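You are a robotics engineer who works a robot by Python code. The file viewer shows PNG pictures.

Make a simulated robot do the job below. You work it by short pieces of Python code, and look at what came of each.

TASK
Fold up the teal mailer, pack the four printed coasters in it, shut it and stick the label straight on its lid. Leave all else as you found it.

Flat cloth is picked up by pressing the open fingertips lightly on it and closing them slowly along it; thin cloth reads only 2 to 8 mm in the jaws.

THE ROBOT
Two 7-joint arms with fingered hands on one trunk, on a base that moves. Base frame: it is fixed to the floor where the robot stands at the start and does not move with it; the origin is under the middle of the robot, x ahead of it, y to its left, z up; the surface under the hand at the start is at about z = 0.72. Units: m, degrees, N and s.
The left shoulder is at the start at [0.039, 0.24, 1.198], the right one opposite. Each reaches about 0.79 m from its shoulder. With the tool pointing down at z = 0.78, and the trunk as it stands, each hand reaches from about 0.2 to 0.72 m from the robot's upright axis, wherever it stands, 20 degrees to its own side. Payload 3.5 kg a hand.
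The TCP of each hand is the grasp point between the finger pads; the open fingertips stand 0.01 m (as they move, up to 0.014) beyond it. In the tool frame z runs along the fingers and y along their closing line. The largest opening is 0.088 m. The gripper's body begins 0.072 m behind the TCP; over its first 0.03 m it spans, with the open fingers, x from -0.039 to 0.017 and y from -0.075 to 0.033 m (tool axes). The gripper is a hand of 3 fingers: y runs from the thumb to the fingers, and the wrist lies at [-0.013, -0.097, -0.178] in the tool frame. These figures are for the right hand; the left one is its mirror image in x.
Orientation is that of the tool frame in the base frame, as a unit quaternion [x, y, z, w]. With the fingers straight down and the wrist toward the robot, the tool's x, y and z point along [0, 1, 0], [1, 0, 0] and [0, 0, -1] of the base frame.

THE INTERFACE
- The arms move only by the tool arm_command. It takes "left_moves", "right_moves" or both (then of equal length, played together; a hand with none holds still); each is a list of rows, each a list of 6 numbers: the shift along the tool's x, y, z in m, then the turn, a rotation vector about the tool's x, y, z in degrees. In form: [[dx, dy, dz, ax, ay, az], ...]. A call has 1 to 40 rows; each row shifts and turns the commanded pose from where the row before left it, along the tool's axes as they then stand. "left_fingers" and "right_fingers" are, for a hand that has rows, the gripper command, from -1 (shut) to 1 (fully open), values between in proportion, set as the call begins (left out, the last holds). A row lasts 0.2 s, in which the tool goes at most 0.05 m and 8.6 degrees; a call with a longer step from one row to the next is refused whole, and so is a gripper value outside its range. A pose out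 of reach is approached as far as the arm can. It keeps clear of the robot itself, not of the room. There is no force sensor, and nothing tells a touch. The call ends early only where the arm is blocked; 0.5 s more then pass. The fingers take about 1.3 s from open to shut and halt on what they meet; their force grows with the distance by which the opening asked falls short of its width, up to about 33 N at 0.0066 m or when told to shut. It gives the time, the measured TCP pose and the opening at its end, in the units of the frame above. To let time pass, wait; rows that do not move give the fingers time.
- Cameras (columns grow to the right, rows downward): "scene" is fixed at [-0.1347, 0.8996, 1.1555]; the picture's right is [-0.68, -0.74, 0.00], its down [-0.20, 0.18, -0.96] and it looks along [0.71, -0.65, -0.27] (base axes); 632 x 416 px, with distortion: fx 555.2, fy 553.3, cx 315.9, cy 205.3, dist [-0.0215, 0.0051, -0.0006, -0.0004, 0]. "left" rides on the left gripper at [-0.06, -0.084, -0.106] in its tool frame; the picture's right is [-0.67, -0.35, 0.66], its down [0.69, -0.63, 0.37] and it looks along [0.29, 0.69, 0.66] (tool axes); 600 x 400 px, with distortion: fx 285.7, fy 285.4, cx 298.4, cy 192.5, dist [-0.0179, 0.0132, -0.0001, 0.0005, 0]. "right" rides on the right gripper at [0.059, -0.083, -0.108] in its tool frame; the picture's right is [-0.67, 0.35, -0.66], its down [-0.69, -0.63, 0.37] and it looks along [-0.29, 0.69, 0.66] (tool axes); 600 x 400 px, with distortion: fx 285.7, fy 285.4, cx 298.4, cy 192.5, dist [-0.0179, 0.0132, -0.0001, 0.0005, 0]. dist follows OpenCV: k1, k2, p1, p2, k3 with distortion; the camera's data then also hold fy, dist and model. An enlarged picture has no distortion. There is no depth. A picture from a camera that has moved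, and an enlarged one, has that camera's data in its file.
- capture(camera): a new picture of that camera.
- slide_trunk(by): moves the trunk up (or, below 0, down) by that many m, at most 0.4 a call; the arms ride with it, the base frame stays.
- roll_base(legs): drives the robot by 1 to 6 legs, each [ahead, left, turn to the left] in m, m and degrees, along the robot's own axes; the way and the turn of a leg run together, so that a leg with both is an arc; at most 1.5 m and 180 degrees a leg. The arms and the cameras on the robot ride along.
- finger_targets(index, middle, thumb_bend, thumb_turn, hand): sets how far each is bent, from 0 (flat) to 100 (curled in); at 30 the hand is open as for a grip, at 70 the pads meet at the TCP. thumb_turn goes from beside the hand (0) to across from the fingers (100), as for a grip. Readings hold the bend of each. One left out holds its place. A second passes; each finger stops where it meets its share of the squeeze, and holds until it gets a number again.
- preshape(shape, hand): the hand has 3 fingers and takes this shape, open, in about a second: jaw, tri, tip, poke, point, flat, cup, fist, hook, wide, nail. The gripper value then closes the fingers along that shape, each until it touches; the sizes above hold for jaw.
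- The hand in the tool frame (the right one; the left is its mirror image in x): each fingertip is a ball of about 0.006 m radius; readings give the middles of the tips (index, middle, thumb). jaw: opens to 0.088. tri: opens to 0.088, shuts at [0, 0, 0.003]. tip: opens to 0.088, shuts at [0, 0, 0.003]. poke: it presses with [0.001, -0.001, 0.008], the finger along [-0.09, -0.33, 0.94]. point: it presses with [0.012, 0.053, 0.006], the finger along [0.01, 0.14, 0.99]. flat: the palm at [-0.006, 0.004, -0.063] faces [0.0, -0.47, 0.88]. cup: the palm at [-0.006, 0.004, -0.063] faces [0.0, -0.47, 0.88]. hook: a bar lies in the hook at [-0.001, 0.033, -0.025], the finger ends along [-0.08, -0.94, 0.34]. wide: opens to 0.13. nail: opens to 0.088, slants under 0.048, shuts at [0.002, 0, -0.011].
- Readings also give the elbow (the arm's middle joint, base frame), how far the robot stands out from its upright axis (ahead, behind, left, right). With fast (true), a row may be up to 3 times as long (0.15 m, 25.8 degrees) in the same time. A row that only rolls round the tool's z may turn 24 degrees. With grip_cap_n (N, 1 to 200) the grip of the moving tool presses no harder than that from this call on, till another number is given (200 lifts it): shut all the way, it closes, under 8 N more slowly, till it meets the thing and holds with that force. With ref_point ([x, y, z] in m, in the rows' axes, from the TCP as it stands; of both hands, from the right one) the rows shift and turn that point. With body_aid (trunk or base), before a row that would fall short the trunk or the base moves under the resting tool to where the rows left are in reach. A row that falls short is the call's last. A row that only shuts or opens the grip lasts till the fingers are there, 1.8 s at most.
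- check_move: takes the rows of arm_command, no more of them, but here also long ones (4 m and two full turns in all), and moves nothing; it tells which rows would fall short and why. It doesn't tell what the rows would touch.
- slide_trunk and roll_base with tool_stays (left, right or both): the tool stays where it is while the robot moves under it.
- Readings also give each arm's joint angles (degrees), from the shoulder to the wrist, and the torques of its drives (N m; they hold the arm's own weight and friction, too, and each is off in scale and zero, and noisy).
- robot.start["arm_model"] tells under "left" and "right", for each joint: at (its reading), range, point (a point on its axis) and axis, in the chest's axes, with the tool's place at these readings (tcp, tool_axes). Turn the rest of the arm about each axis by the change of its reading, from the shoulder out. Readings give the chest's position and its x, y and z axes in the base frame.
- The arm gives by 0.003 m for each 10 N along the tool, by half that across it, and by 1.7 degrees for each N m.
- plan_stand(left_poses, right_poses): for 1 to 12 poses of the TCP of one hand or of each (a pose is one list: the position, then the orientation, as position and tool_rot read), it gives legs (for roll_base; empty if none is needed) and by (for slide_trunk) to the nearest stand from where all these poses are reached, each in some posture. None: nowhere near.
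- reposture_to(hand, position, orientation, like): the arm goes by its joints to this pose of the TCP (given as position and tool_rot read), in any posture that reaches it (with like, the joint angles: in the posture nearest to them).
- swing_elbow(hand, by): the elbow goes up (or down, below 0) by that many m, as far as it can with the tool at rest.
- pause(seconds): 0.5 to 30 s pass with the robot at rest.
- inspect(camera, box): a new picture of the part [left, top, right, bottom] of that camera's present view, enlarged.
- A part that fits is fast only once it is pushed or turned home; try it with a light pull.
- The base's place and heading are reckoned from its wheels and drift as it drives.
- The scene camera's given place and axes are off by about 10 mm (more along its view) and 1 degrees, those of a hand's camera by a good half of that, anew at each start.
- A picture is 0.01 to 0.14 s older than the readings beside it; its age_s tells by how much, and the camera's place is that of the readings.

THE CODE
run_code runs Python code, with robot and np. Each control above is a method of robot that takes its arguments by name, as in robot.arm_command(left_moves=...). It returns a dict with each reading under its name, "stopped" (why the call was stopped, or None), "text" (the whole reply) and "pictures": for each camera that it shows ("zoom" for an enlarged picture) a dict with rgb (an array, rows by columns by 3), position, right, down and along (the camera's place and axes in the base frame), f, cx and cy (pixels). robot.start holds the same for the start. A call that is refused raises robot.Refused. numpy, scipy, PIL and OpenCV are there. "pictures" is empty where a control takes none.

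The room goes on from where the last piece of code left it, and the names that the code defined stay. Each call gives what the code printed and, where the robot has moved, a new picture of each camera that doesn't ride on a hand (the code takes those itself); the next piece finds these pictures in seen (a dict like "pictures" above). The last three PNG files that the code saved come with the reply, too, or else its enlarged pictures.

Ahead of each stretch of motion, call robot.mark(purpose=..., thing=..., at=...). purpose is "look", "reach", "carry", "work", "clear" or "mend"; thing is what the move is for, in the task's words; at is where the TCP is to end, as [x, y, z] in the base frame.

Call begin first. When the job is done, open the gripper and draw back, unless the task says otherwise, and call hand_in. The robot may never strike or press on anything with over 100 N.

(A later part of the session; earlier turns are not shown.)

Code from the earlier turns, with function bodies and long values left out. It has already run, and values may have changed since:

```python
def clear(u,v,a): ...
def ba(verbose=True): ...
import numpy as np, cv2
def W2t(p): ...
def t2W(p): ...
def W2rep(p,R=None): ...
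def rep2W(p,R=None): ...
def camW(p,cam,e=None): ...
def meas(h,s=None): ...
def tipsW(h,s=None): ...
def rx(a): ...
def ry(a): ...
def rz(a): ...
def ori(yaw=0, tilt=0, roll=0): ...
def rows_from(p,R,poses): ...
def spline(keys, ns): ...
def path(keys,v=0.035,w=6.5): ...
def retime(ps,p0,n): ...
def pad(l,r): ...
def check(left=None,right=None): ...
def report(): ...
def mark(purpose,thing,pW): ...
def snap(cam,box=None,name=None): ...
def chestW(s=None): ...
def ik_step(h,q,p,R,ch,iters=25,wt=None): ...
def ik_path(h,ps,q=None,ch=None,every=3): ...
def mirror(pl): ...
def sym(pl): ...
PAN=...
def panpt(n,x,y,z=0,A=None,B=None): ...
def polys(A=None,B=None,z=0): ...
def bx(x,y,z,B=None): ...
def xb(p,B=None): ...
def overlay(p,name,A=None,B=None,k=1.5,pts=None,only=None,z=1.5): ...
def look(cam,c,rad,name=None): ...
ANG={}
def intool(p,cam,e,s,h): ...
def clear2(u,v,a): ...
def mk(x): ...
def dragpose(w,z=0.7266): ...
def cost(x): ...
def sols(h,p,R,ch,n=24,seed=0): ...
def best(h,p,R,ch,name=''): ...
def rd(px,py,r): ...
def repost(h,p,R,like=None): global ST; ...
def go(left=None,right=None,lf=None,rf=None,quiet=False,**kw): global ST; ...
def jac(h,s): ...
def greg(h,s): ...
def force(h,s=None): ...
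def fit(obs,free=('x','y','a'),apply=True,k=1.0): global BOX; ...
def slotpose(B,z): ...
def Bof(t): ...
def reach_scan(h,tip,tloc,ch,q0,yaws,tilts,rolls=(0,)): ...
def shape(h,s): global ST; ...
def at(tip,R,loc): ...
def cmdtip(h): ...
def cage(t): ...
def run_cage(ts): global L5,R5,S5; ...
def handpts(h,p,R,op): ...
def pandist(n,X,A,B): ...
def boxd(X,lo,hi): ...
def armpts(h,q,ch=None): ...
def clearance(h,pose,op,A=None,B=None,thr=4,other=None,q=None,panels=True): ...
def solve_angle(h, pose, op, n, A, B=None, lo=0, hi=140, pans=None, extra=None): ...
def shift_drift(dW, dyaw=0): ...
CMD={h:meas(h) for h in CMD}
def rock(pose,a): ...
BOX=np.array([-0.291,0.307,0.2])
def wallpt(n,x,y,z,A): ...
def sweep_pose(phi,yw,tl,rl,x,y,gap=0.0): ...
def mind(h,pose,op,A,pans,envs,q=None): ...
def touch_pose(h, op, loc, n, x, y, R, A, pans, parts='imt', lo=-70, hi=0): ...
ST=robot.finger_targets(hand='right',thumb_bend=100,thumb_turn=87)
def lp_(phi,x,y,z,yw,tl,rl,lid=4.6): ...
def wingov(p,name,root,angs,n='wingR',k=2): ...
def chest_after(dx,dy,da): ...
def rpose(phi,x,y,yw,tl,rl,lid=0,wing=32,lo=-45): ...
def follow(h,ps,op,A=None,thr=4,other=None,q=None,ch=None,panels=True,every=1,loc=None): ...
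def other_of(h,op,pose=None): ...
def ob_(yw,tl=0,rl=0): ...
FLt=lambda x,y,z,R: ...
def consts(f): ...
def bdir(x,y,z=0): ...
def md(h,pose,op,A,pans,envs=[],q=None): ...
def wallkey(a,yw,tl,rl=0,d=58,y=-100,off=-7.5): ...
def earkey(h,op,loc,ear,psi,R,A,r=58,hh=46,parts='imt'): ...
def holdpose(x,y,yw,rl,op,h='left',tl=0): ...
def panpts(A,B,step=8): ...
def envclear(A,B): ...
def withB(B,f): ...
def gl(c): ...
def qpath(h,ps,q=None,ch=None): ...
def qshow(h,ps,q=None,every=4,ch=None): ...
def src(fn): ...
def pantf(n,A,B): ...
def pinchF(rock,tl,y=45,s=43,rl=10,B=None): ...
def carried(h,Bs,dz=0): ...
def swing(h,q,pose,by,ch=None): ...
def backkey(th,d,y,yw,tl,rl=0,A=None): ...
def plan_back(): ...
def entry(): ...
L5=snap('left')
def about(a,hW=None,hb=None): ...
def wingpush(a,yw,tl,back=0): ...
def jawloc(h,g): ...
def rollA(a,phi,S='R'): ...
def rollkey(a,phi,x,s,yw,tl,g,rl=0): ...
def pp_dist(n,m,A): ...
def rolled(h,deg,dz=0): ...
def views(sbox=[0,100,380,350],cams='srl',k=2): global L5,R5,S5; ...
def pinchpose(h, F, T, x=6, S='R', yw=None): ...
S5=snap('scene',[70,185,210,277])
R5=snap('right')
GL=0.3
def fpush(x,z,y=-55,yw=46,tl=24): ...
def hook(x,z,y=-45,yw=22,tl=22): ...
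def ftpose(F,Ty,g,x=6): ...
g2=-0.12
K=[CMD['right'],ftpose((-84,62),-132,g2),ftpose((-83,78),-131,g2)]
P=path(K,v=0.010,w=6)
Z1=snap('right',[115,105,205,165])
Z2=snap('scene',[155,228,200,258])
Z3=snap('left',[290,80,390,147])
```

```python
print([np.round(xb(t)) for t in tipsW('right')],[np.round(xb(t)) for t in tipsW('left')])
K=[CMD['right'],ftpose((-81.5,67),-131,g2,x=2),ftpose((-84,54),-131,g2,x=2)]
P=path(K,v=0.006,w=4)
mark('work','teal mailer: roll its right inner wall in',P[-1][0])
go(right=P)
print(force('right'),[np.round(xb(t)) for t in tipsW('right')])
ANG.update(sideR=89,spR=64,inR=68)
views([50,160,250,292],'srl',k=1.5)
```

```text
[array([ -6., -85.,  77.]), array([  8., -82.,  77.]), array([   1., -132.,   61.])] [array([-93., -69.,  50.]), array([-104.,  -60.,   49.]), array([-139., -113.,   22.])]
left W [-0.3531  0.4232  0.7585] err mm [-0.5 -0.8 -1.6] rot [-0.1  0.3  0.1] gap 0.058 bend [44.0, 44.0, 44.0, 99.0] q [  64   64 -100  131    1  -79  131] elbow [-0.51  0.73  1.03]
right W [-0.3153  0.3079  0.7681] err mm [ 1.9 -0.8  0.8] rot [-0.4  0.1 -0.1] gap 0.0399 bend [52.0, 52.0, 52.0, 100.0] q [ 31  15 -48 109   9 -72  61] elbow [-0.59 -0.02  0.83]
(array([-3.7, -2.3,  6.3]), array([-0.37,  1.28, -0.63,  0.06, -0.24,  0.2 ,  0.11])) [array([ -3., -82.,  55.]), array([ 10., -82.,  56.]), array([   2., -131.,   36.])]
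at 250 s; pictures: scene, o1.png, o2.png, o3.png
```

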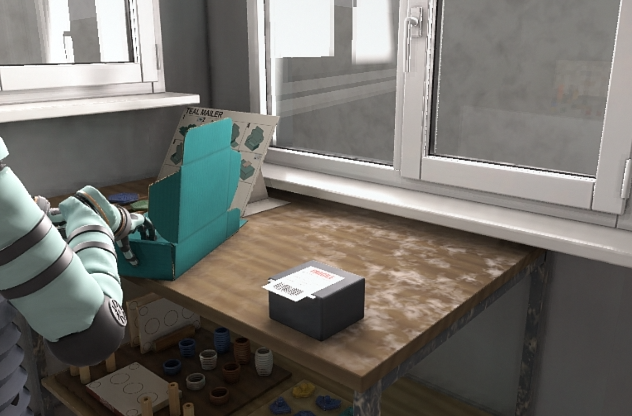

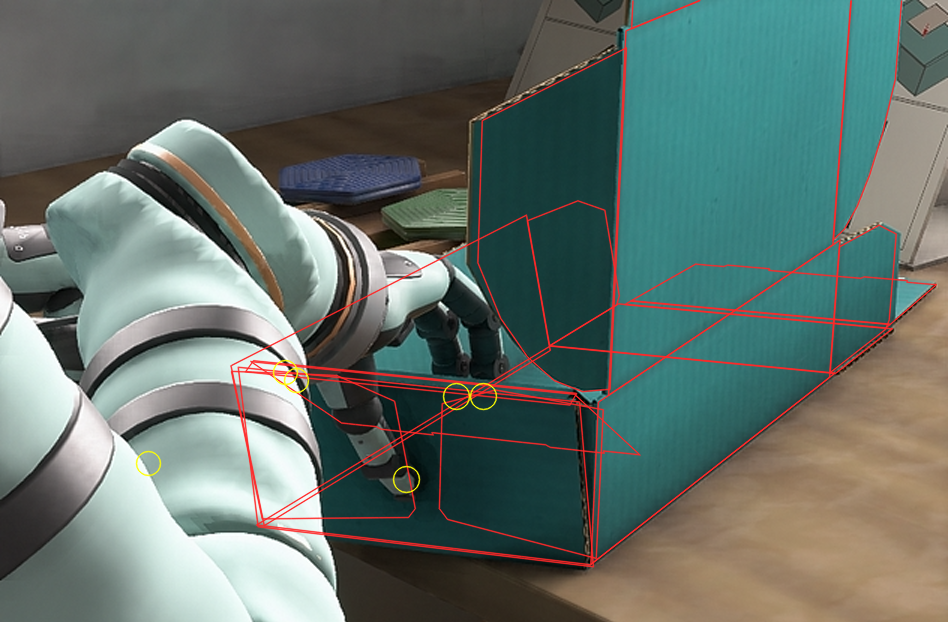

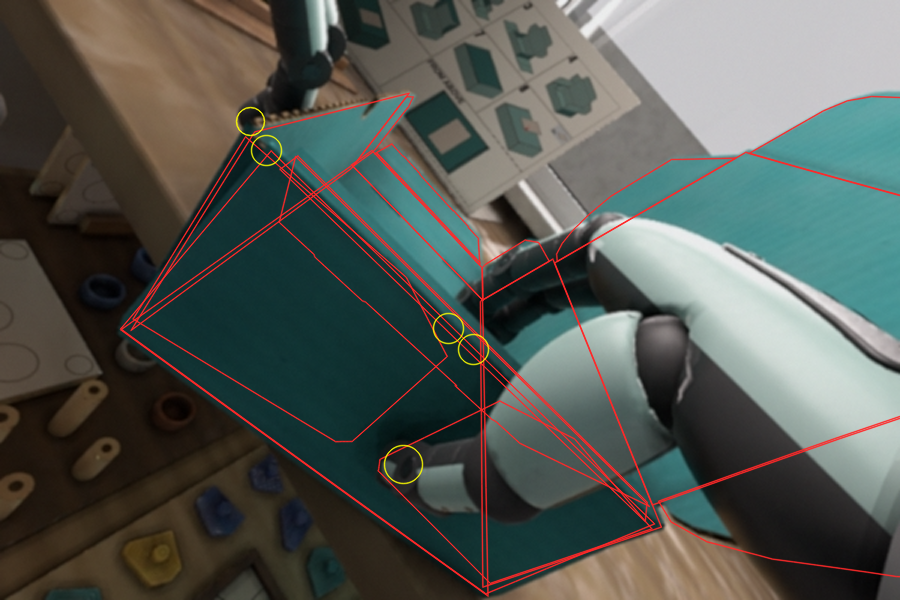

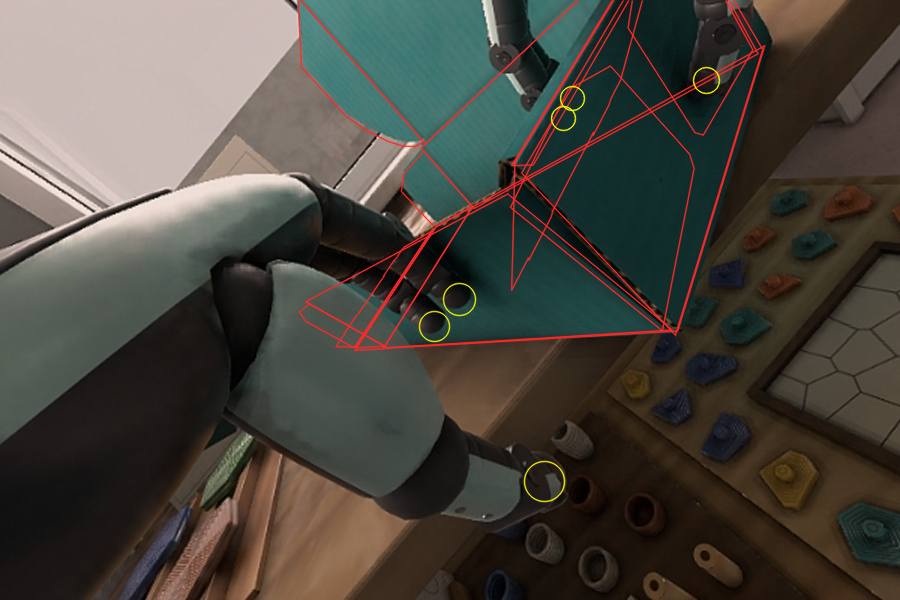

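```python
p3,g3=pinchpose('right',(30,38),(-7.5,32),x=2)
p4,g4=pinchpose('right',(14,28),(-7.5,27),x=2)
print(g3,g4,clearance('right',p4,-0.8,A=rollA(90,180),thr=6))
Pa=retime([p3],CMD['right'],4); Pb=retime([p4],p3,3)
check(right=Pa+Pb)
mark('work','teal mailer: press its right inner wall out until the tabs click',p4[0])
go(right=Pa,rf=g3)
print(force('right'),[np.round(xb(t)) for t in tipsW('right')])
go(right=Pb+[p4]*3,rf=-1)
print(force('right'),[np.round(xb(t)) for t in tipsW('right')],ST['text'][:200])
ANG.update(sideR=90,spR=85,inR=95,front=86,back=87)
views([50,160,250,292],'srl')
```

```text
-0.42249787968748 -0.8029307919068004 t0-sideR:0 i0-earFR:2 i0-inR:0 m0-earBR:1 m0-inR:0
every row is in reach
right fingertips at the last pose, as now bent (base frame): [[0.874, 0.463, 0.749], [0.862, 0.455, 0.749], [0.841, 0.504, 0.748]]
left W [-0.351   0.4237  0.7593] err mm [ 1.7 -0.3 -0.8] rot [-0.1  0.3  0.1] gap 0.058 bend [44.0, 44.0, 44.0, 99.0] q [  64   64 -100  131    0  -79  131] elbow [-0.51  0.73  1.03]
right W [-0.3165  0.3053  0.7576] err mm [ 3.3 -0.9 -0.7] rot [-0.2  0.2 -0.1] gap 0.0208 bend [64.0, 62.0, 62.0, 100.0] q [ 37  12 -45 106  27 -88  61] elbow [-0.56  0.    0.84]
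(array([-3.2, -1.5,  6.2]), array([ 0.57,  1.09, -0.56,  0.07, -0.03,  0.06,  0.02])) [array([ -2., -95.,  38.]), array([ 12., -94.,  38.]), array([   3., -121.,   34.])]
left W [-0.3509  0.4238  0.7592] err mm [ 1.7 -0.2 -0.9] rot [-0.1  0.3  0.1] gap 0.058 bend [44.0, 44.0, 44.0, 99.0] q [  64   64 -100  130    0  -79  131] elbow [-0.51  0.73  1.03]
right W [-0.323   0.303   0.7534] err mm [3.8 0.1 2.4] rot [-0.2 -0.   0.3] gap 0.0142 bend [68.0, 67.0, 65.0, 100.0] q [ 40  13 -46 104  36 -94  64] elbow [-0.55  0.    0.85]
(array([ 0. ,  1.1, 12.6]), array([ 0.71,  0.57, -0.65,  0.04, -0.05, -0.01,  0.08])) [array([  -2., -105.,   31.]), array([  12., -105.,   32.]), array([   3., -121.,   34.])] time: 252.6
left_position: [0.9743, 0.522, 0.7592]
left_tool_rot: [0.976, -0.073, -0.017, 0.205]
left_finger_gap: 0.058
left_shape: jaw
left_bend: [44.0, 44.0, 44.0, 99.0]
left_fingertips: [[-0.0047,
at 253 s; pictures: scene, o1.png, o2.png, o3.png
```

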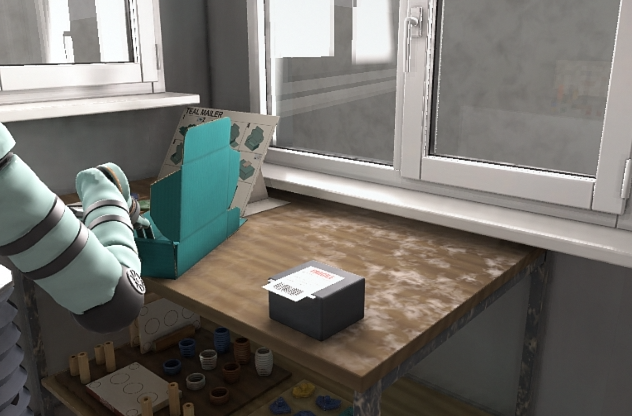

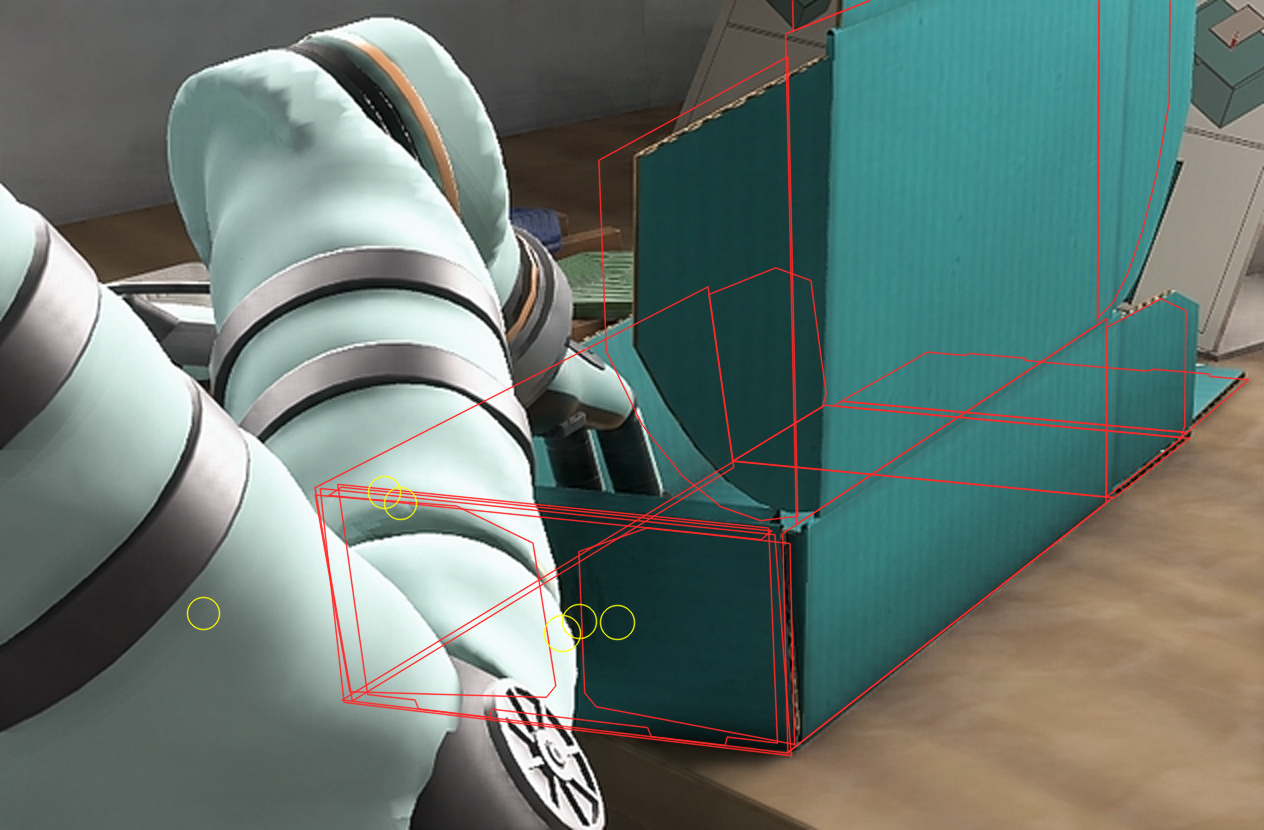

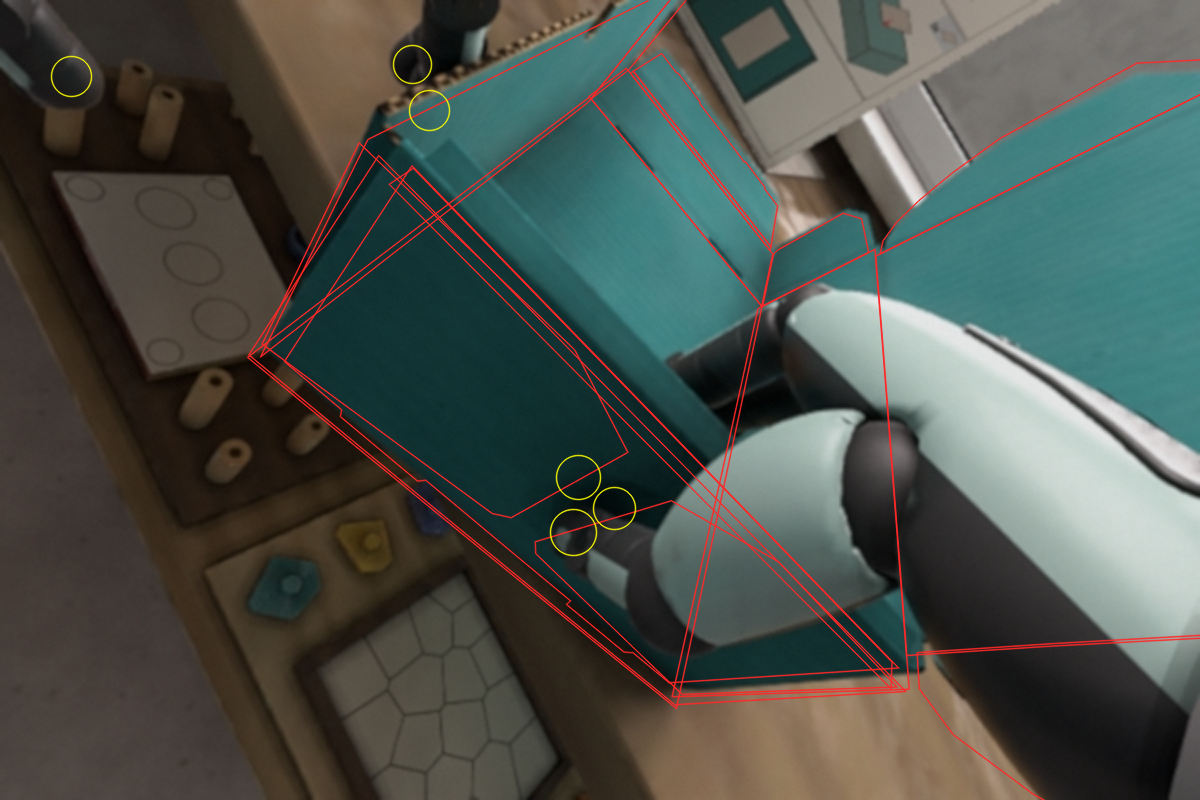

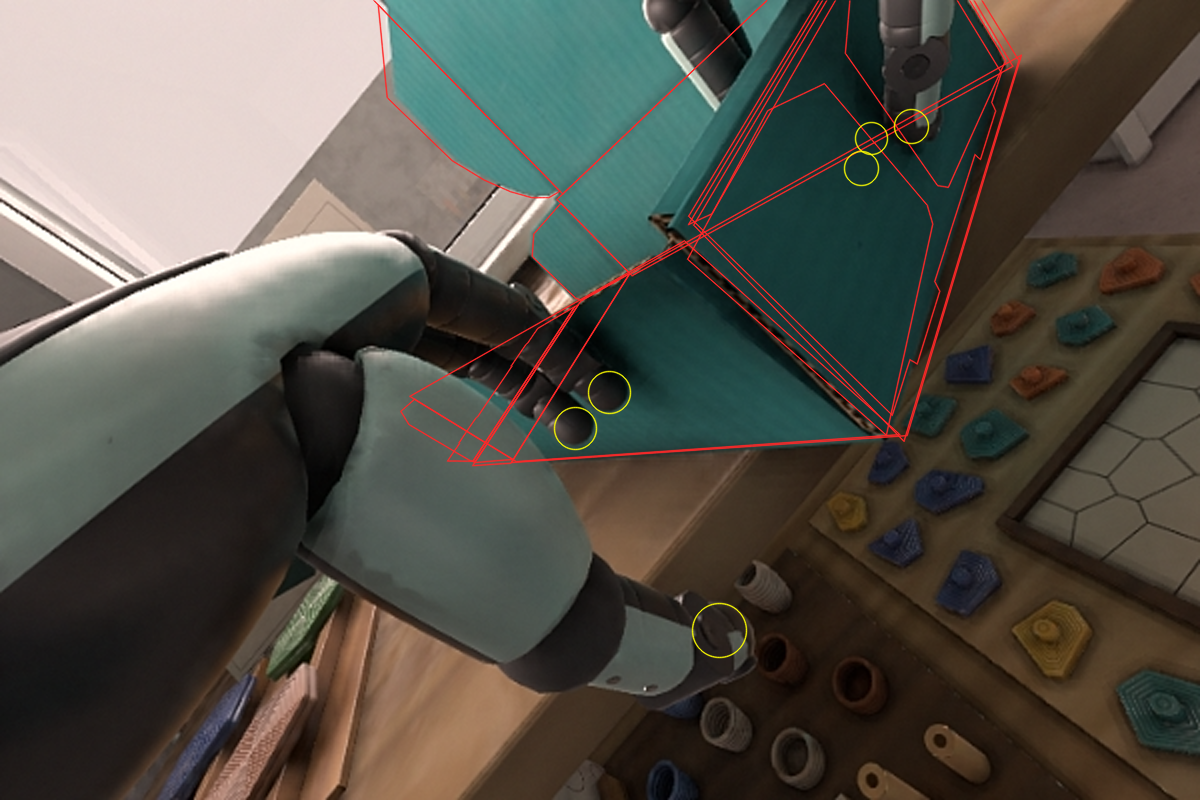

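```python
print(fit([(S5,'base',(79.5,-123,0),(798,748)),(S5,'inL',(73.5,274,1.5),(1245,374)),(R5,'base',(-79.5,-123,0),(268,337)),(L5,'base',(-79.5,-123,0),(884,436)),(S5,'lid',(307,-111.5,0),(832,33)),(S5,'earBL',(134,195,0),(1196,303)),(R5,'front',(-152,-120,0),(381,108)),(S5,'sideR',(80,-196,0),(781,530))],free=('x','y','a','back','front','sideR'),k=2))
Z1=snap('right',[160,30,280,110]); overlay(Z1,'o2.png',k=2)
Z2=snap('scene',[158,228,203,258]); overlay(Z2,'o1.png',k=2)
Z3=snap('left',[290,80,390,147]); overlay(Z3,'o3.png',k=2)
print([np.round(xb(t)) for t in tipsW('right')])
```

```text
{'x': -213.5, 'y': 361.3, 'a': -63.2, 'back': 84.6, 'front': 84.9, 'sideR': 87.7} res mm [[0.7, -0.7], [0.6, -0.7], [-0.4, 1.3], [-0.8, 1.5], [0.1, -0.3], [-0.3, 0.7], [-0.6, 0.7], [-0.1, -0.1]]
({'pitch': 0, 'back': np.float64(84.62887629859108), 'lid': 0, 'front': np.float64(84.88953514918329), 'wingR': np.float64(25.328757300903657), 'earFR': 92, 'rock': 0, 'rollL': 0, 'rollR': 0, 'earBR': 92, 'sideR': np.float64(87.67015429362323), 'spR': 85, 'inR': 95}, array([ -0.21351706,   0.36130484, -63.24142217]))
[array([  -1., -113.,   31.]), array([  12., -113.,   32.]), array([   3., -129.,   34.])]
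at 253 s; pictures: o2.png, o1.png, o3.png
```

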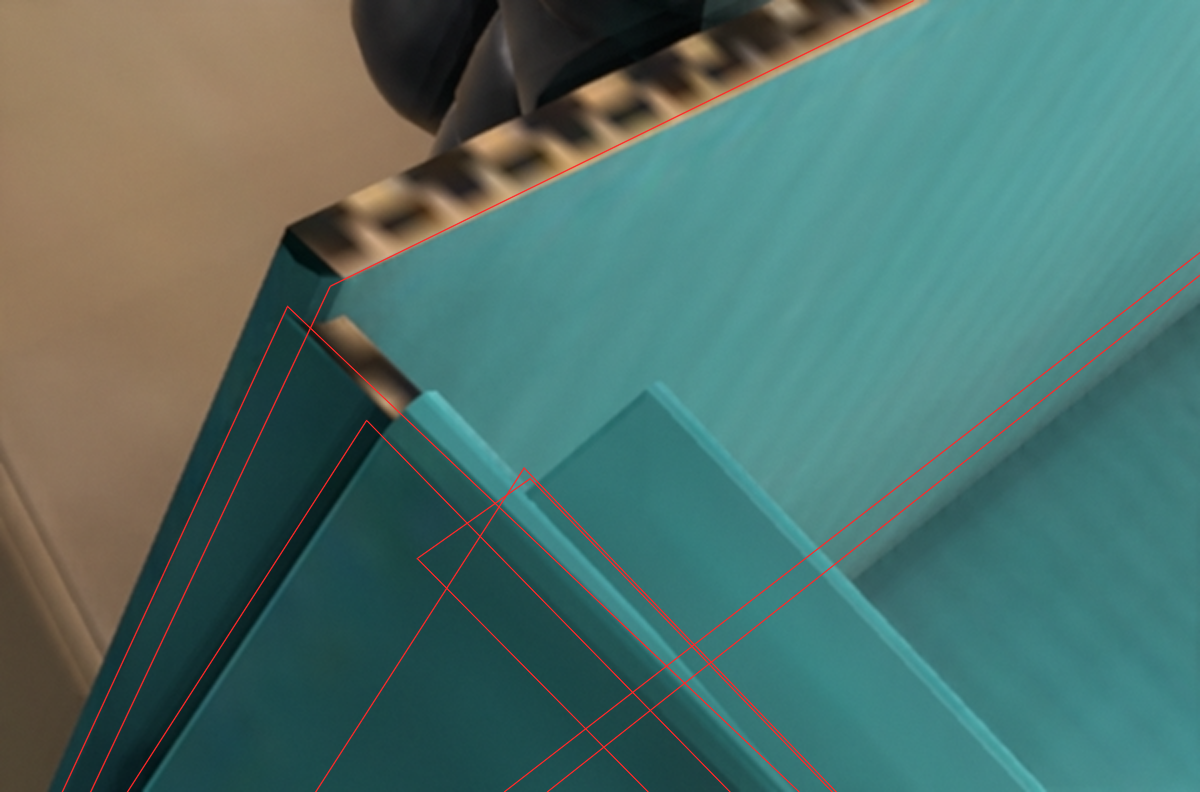

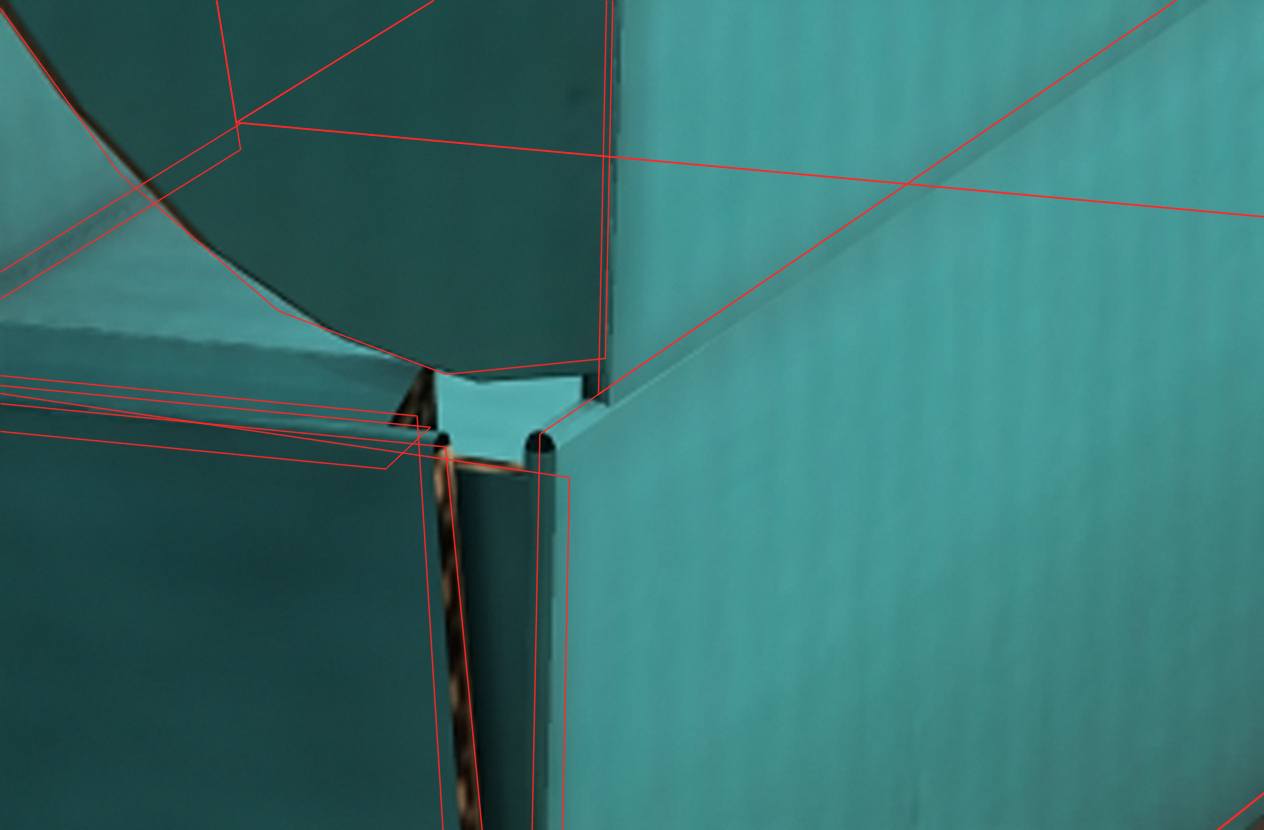

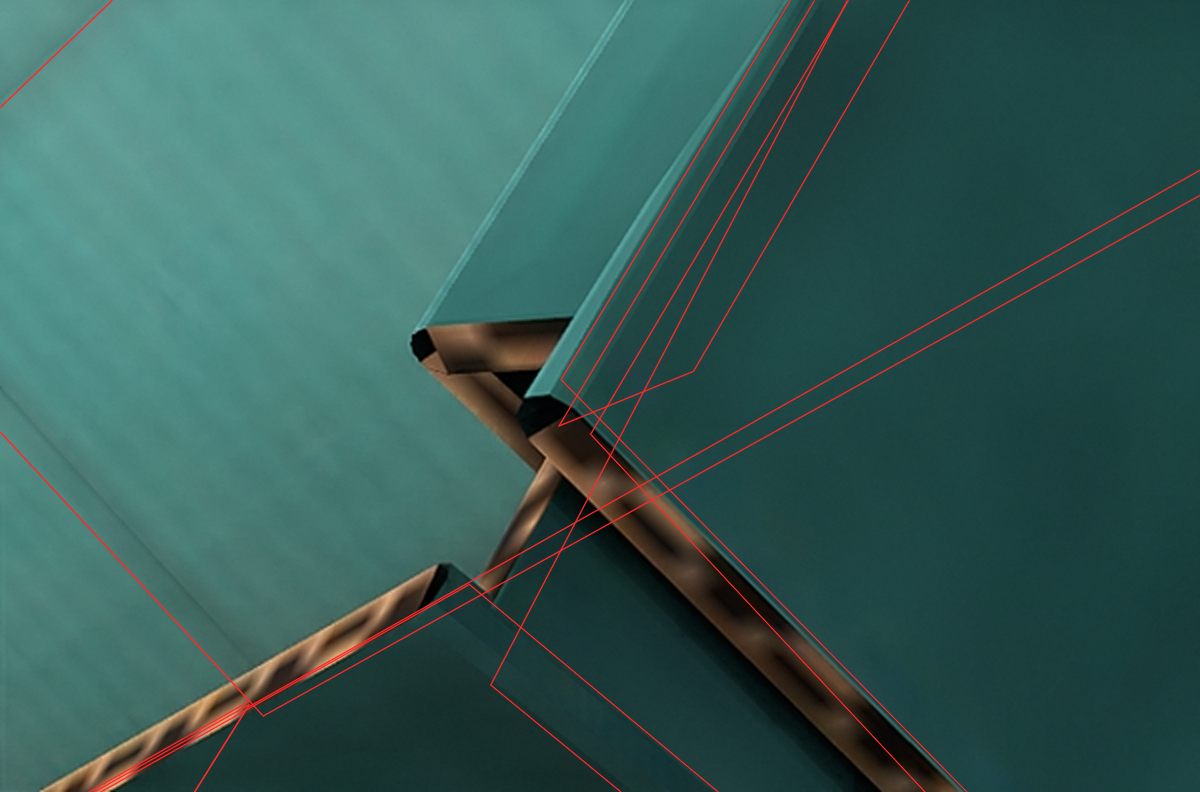

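```python
pR,RR=CMD['right']
tgt=(meas('right')[0]*[1,1,0]+[0,0,pR[2]-0.007]+bdir(0,0.5),RR)
mark('work','teal mailer: press the right wall top down until the tabs click',tgt[0])
go(right=retime([tgt],CMD['right'],3)+[tgt])
print(force('right'),[np.round(xb(t)) for t in tipsW('right')])
print([l for l in ST['text'].split('\n') if not l.startswith(('left_','right_','chest','time','stands','robot','trunk','right j','left j'))])
Z3=snap('left',[290,80,390,147]); overlay(Z3,'o3.png',k=1.5)
Z1=snap('right'); overlay(Z1,'o2.png',k=1.5)
```

```text
left W [-0.3531  0.4238  0.76  ] err mm [-0.4 -0.2 -0.1] rot [-0.1  0.3 -0.1] gap 0.058 bend [44.0, 44.0, 44.0, 99.0] q [  64   64 -100  130    0  -79  131] elbow [-0.51  0.73  1.03]
right W [-0.3227  0.3028  0.7524] err mm [-0.2 -0.4  8.4] rot [ 0.1 -0.2  0.4] gap 0.0147 bend [70.0, 69.0, 64.0, 100.0] q [ 40  13 -46 103  36 -93  63] elbow [-0.55  0.01  0.85]
(array([-11.3,  -4.4,  27.8]), array([ 1.09,  0.35, -0.59, -0.05,  0.  , -0.06, -0.  ])) [array([  -1., -114.,   31.]), array([  12., -114.,   32.]), array([   3., -129.,   33.])]
[]
at 254 s; pictures: scene, o3.png, o2.png
```

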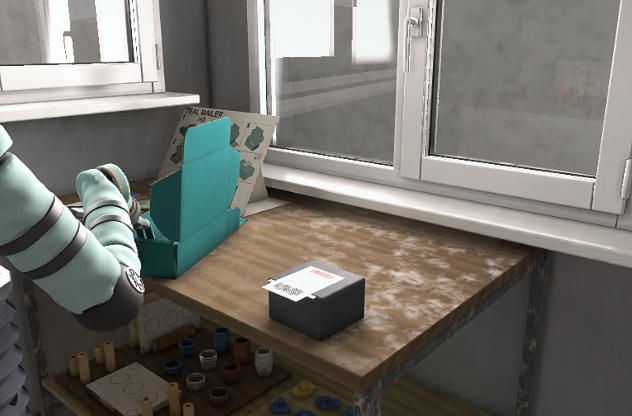

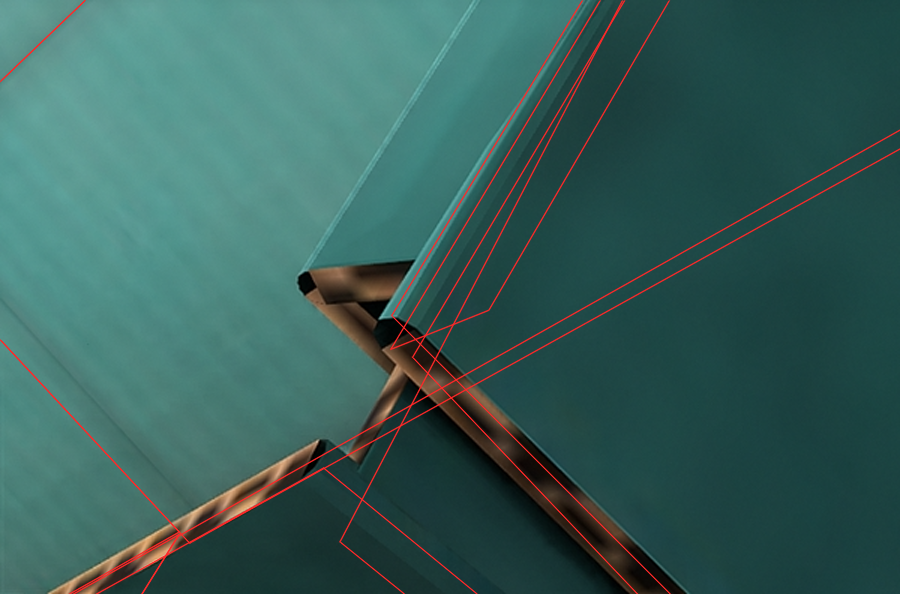

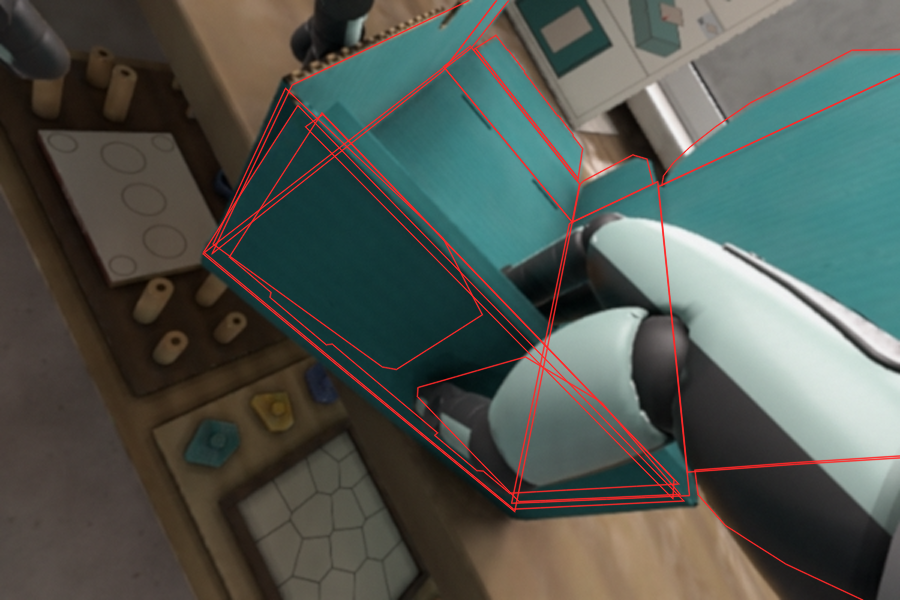

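```python
report()
print(BOX, ANG)
print(CMD)
import inspect as _i
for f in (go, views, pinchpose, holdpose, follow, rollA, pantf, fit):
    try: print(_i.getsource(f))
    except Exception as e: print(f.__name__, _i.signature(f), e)
```

```text
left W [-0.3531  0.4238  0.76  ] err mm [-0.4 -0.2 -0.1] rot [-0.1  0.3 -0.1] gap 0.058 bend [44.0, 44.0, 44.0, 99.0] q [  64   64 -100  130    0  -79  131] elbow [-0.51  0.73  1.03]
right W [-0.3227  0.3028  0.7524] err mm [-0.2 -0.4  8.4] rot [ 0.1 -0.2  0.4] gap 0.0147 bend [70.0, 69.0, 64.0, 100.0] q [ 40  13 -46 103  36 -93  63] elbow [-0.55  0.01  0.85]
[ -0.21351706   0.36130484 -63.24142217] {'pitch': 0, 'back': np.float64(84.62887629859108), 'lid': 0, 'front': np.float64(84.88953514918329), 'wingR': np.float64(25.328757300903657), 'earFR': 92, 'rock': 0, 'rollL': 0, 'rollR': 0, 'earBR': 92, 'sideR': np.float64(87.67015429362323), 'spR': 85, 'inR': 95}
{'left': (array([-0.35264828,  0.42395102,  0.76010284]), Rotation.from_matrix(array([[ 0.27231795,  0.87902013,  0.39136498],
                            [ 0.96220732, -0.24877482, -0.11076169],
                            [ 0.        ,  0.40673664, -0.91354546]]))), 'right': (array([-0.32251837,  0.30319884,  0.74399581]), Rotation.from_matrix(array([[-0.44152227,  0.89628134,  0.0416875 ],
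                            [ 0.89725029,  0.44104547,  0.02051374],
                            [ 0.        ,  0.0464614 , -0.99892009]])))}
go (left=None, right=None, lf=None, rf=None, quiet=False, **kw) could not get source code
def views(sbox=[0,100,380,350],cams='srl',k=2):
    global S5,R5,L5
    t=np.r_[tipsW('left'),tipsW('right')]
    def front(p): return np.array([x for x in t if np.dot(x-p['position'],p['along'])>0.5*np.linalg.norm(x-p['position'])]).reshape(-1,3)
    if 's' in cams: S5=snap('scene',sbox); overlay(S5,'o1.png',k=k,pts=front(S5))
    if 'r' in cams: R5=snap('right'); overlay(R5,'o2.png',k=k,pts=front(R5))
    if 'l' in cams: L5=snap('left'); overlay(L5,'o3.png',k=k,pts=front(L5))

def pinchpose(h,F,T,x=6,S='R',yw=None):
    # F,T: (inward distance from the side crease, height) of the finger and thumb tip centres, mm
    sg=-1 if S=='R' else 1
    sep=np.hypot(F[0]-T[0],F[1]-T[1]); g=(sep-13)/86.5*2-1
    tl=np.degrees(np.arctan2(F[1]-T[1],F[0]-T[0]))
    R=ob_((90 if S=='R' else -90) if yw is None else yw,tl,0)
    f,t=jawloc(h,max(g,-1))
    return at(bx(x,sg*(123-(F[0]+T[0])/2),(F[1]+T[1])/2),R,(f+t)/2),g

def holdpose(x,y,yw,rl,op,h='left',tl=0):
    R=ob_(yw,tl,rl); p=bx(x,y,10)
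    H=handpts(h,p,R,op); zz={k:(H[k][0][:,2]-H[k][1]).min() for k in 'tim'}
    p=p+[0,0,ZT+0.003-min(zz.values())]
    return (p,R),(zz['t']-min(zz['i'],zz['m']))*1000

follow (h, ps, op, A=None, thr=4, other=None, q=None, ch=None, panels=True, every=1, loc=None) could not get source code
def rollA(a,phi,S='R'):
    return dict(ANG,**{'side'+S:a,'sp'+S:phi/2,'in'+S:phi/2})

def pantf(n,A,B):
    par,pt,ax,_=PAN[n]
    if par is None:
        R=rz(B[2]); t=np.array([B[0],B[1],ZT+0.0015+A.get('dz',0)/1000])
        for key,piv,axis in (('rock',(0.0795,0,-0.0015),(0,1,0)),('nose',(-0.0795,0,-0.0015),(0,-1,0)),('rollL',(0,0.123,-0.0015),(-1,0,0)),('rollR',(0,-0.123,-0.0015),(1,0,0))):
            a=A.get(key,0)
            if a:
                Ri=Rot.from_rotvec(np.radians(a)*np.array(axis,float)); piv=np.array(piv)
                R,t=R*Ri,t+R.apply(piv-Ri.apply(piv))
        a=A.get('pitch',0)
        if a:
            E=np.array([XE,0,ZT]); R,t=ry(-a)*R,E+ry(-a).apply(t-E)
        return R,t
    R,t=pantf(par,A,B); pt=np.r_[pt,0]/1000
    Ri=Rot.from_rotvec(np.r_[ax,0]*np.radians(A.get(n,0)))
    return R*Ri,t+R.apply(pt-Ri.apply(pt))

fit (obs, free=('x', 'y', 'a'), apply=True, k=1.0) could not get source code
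at 254 s; pictures: none, as the robot has not moved
```

```python
views([0,100,420,380],k=2)
for k_,v_ in PAN.items(): print(k_,v_)
```

```text
base (None, None, None, [(-79.5, 123), (79.5, 123), (79.5, -123), (-79.5, -123)])
front ('base', (-79.5, 0), (0, 1), [(-152, 120), (-79.5, 120), (-79.5, -120), (-152, -120)])
back ('base', (79.5, 0), (0, -1), [(79.5, 120), (152.5, 120), (152.5, -120), (79.5, -120)])
lid ('back', (152.5, 0), (0, -1), [(152.5, 111.5), (307, 111.5), (307, -111.5), (152.5, -111.5)])
tuck ('lid', (307, 0), (0, -1), [(307, 107), (355, 107), (366, 102), (371, 90), (371, -90), (366, -102), (355, -107), (307, -107)])
earFL ('front', (0, 120), (1, 0), [(-149, 120), (-146, 170), (-134, 195), (-86, 195), (-82, 191), (-82, 120)])
earBL ('back', (0, 120), (1, 0), [(82, 120), (82, 191), (86, 195), (134, 195), (146, 170), (149, 120)])
sideL ('base', (0, 123), (1, 0), [(-80, 123), (-80, 196), (80, 196), (80, 123)])
spL ('sideL', (0, 196), (1, 0), [(-76, 196), (-76, 202.5), (76, 202.5), (76, 196)])
inL ('spL', (0, 202.5), (1, 0), [(-76, 202.5), (-73.5, 274), (-56, 274), (-55, 277), (-29, 277), (-28, 274), (28, 274), (29, 277), (55, 277), (56, 274), (73.5, 274), (76, 202.5)])
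wingL ('lid', (0, 111.5), (1, 0), [(155, 111.5), (157, 125), (165, 139), (178, 152), (197, 165), (222, 176), (279, 176), (300, 111.5)])
earFR ('front', (0, -120), (-1, 0), [(-82, -120), (-82, -191), (-86, -195), (-134, -195), (-146, -170), (-149, -120)])
earBR ('back', (0, -120), (-1, 0), [(149, -120), (146, -170), (134, -195), (86, -195), (82, -191), (82, -120)])
sideR ('base', (0, -123), (-1, 0), [(80, -123), (80, -196), (-80, -196), (-80, -123)])
spR ('sideR', (0, -196), (-1, 0), [(76, -196), (76, -202.5), (-76, -202.5), (-76, -196)])
inR ('spR', (0, -202.5), (-1, 0), [(76, -202.5), (73.5, -274), (56, -274), (55, -277), (29, -277), (28, -274), (-28, -274), (-29, -277), (-55, -277), (-56, -274), (-73.5, -274), (-76, -202.5)])
wingR ('lid', (0, -111.5), (-1, 0), [(300, -111.5), (279, -176), (222, -176), (197, -165), (178, -152), (165, -139), (157, -125), (155, -111.5)])
at 254 s; pictures: o1.png, o2.png, o3.png
```

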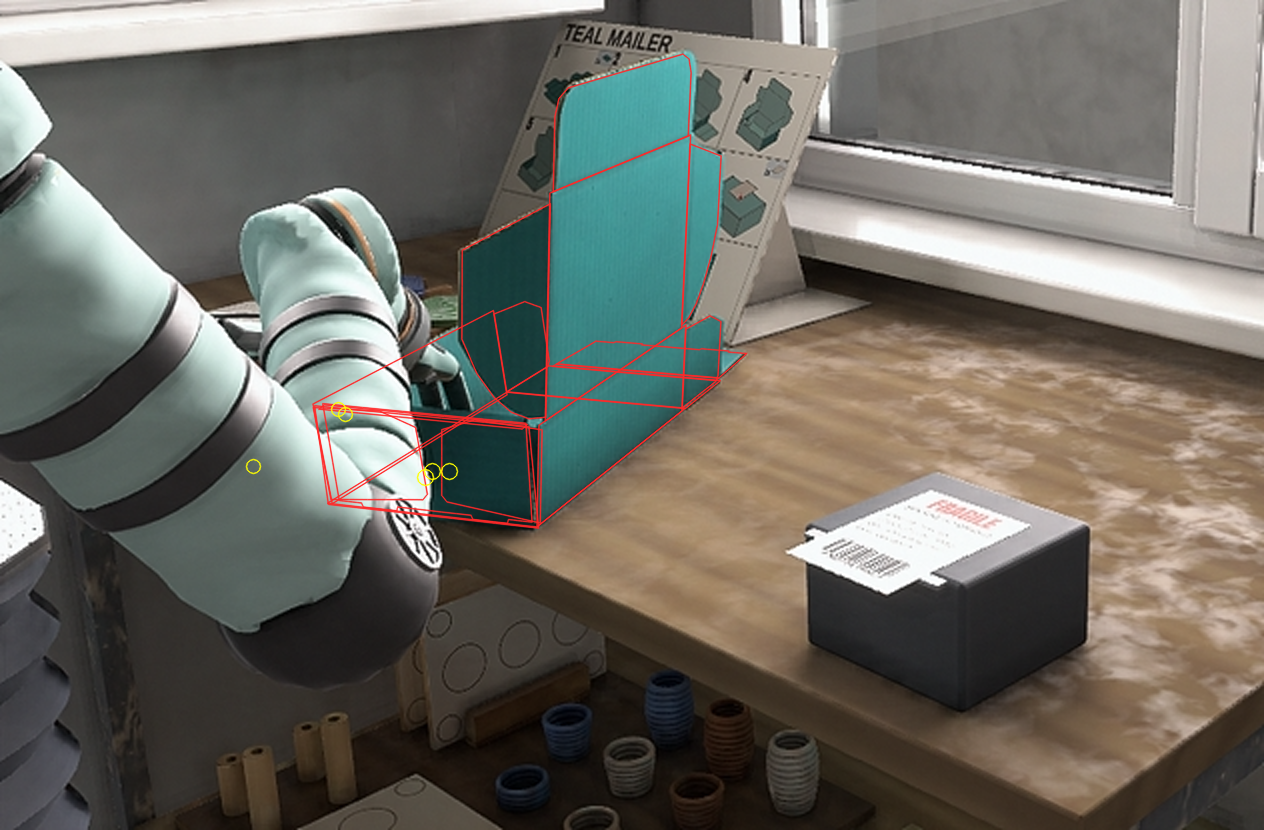

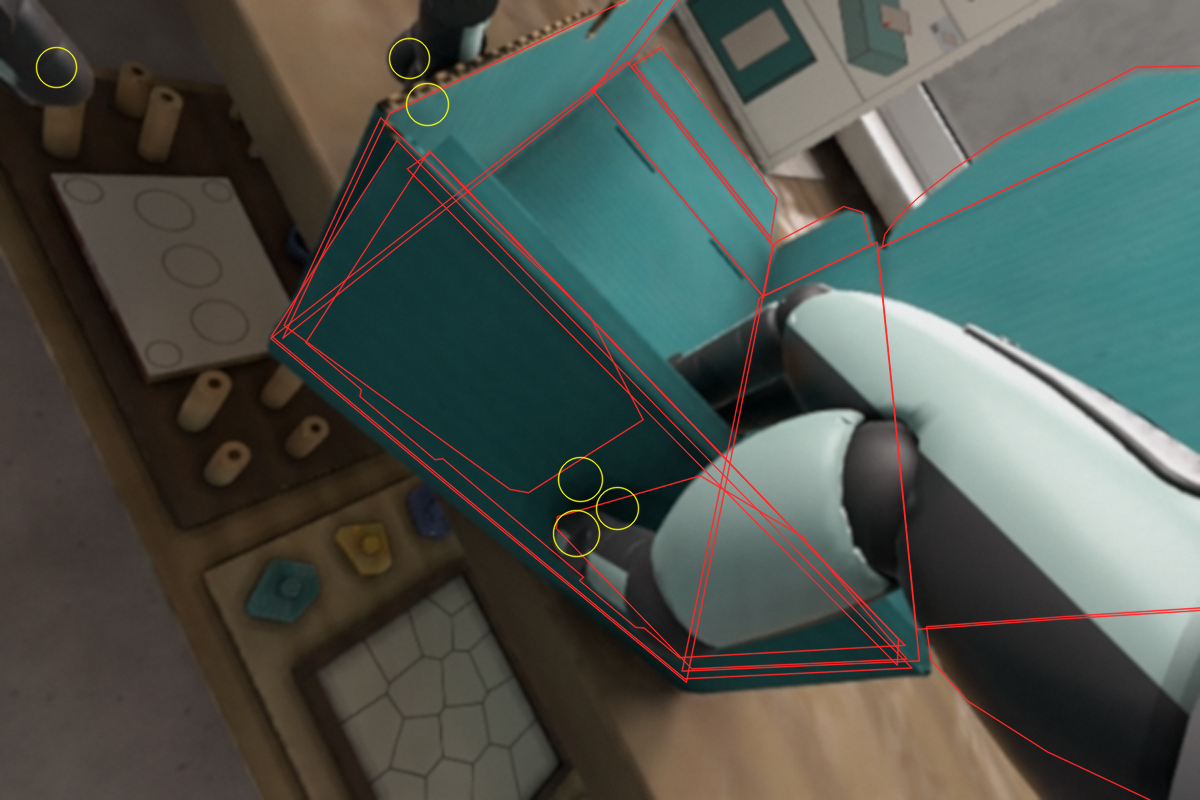

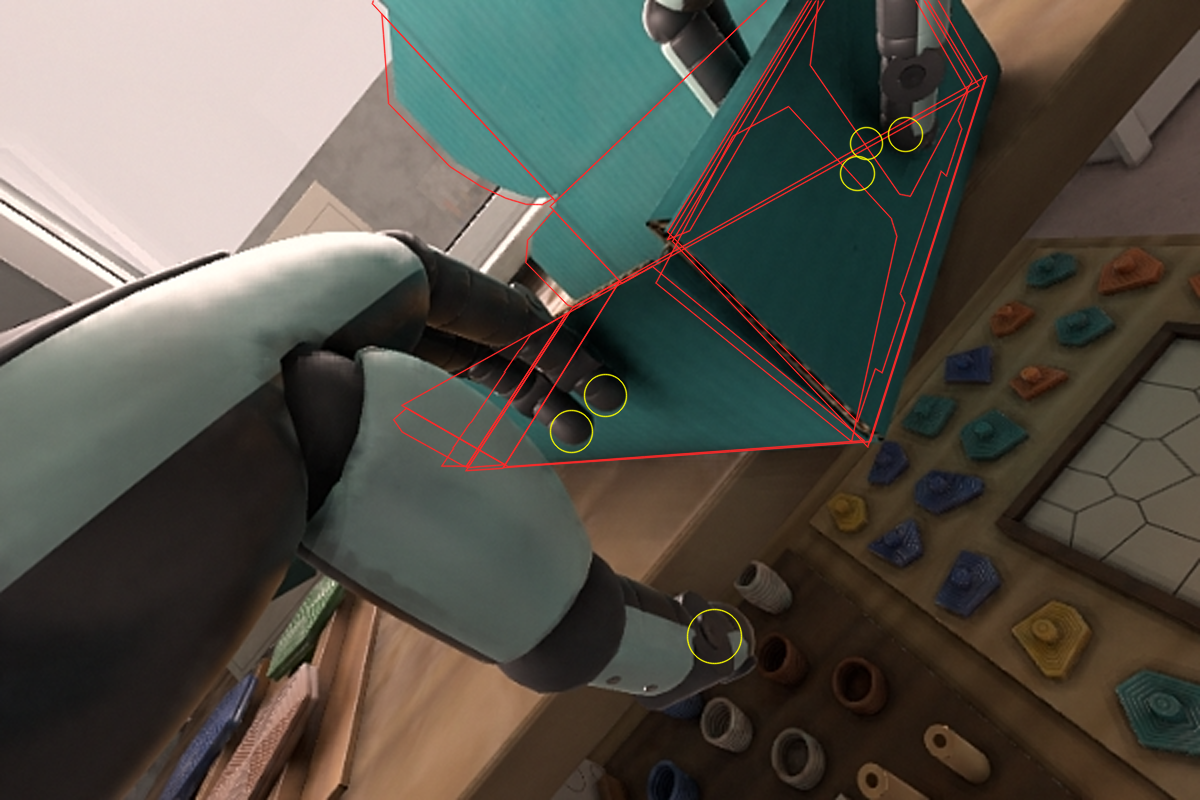

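```python
from PIL import Image
a=snap('left',[300,75,380,155]); Image.fromarray(a['rgb']).save('z1.png')
b=snap('right',[170,30,290,130]); Image.fromarray(b['rgb']).save('z2.png')
c=snap('scene',[120,200,200,270]); Image.fromarray(c['rgb']).save('z3.png')
print(a['rgb'].shape,b['rgb'].shape,c['rgb'].shape)
print(xb(tipsW('right')[0]),xb(tipsW('right')[1]),xb(tipsW('right')[2]))
print(force('right'))
```

```text
(396, 600, 3) (396, 600, 3) (415, 632, 3)
[  -1.10789114 -113.73004329   30.99910611] [  12.09140114 -113.74435147   32.4092403 ] [   3.04081768 -128.75533213   32.85353607]
(array([-11.3,  -4.4,  27.8]), array([ 1.09,  0.35, -0.59, -0.05,  0.  , -0.06, -0.  ]))
at 254 s; pictures: z1.png, z2.png, z3.png
```

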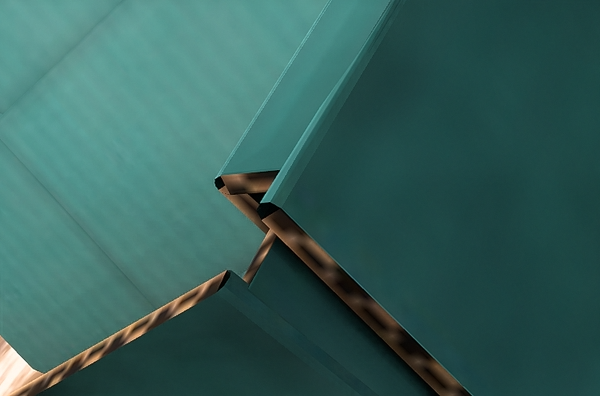

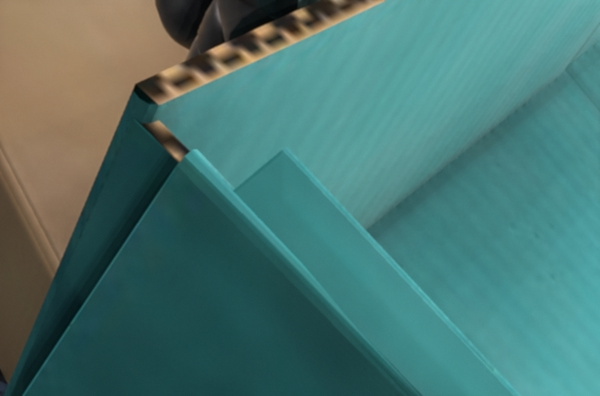

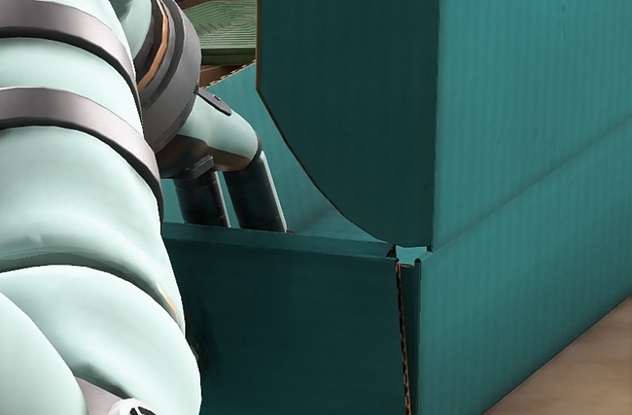

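```python
p0,R0=CMD['right']
print(xb(p0), xb(meas('right')[0]))
q0=xb(p0)
tgt=bx(q0[0],q0[1]-0.8,15)
mark('work','right side wall of the mailer: press its tabs into the slots',tgt)
ps=[(p0+(tgt-p0)*s,R0) for s in (0.0,0.0,0.2,0.4,0.6,0.8,1.0)]
r=go(right=ps,rf=-1,grip_cap_n=8)
report(); print(xb(meas('right')[0]),force('right')[0]); print([xb(t).round(1) for t in tipsW('right')])
a=snap('left',[300,75,380,155]); Image.fromarray(a['rgb']).save('z1.png')
views([0,100,420,380],cams='rl')
```

```text
[   2.80763178 -123.48971915   23.3958112 ] [   3.05798366 -123.79652511   31.8       ]
left W [-0.3524  0.4232  0.7588] err mm [ 0.2 -0.8 -1.3] rot [-0.1  0.3  0.1] gap 0.058 bend [44.0, 44.0, 44.0, 99.0] q [  64   64 -100  130    0  -79  131] elbow [-0.51  0.73  1.03]
right W [-0.3206  0.3023  0.7379] err mm [ 2.6 -0.6  2.3] rot [-0.2  0.2  0.4] gap 0.0138 bend [68.0, 67.0, 64.0, 100.0] q [ 40  13 -46 102  35 -91  62] elbow [-0.55  0.    0.85]
left W [-0.3524  0.4232  0.7588] err mm [ 0.2 -0.8 -1.3] rot [-0.1  0.3  0.1] gap 0.058 bend [44.0, 44.0, 44.0, 99.0] q [  64   64 -100  130    0  -79  131] elbow [-0.51  0.73  1.03]
right W [-0.3206  0.3023  0.7379] err mm [ 2.6 -0.6  2.3] rot [-0.2  0.2  0.4] gap 0.0138 bend [68.0, 67.0, 64.0, 100.0] q [ 40  13 -46 102  35 -91  62] elbow [-0.55  0.    0.85]
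[   4.47847318 -122.22102217   17.3       ] [-5.5 -2.9 12.5]
[array([  -1.1, -111.6,   15.9]), array([  13.7, -110.9,   15.7]), array([   3.3, -129.9,   16.4])]
at 255 s; pictures: scene, z1.png, o2.png, o3.png
```

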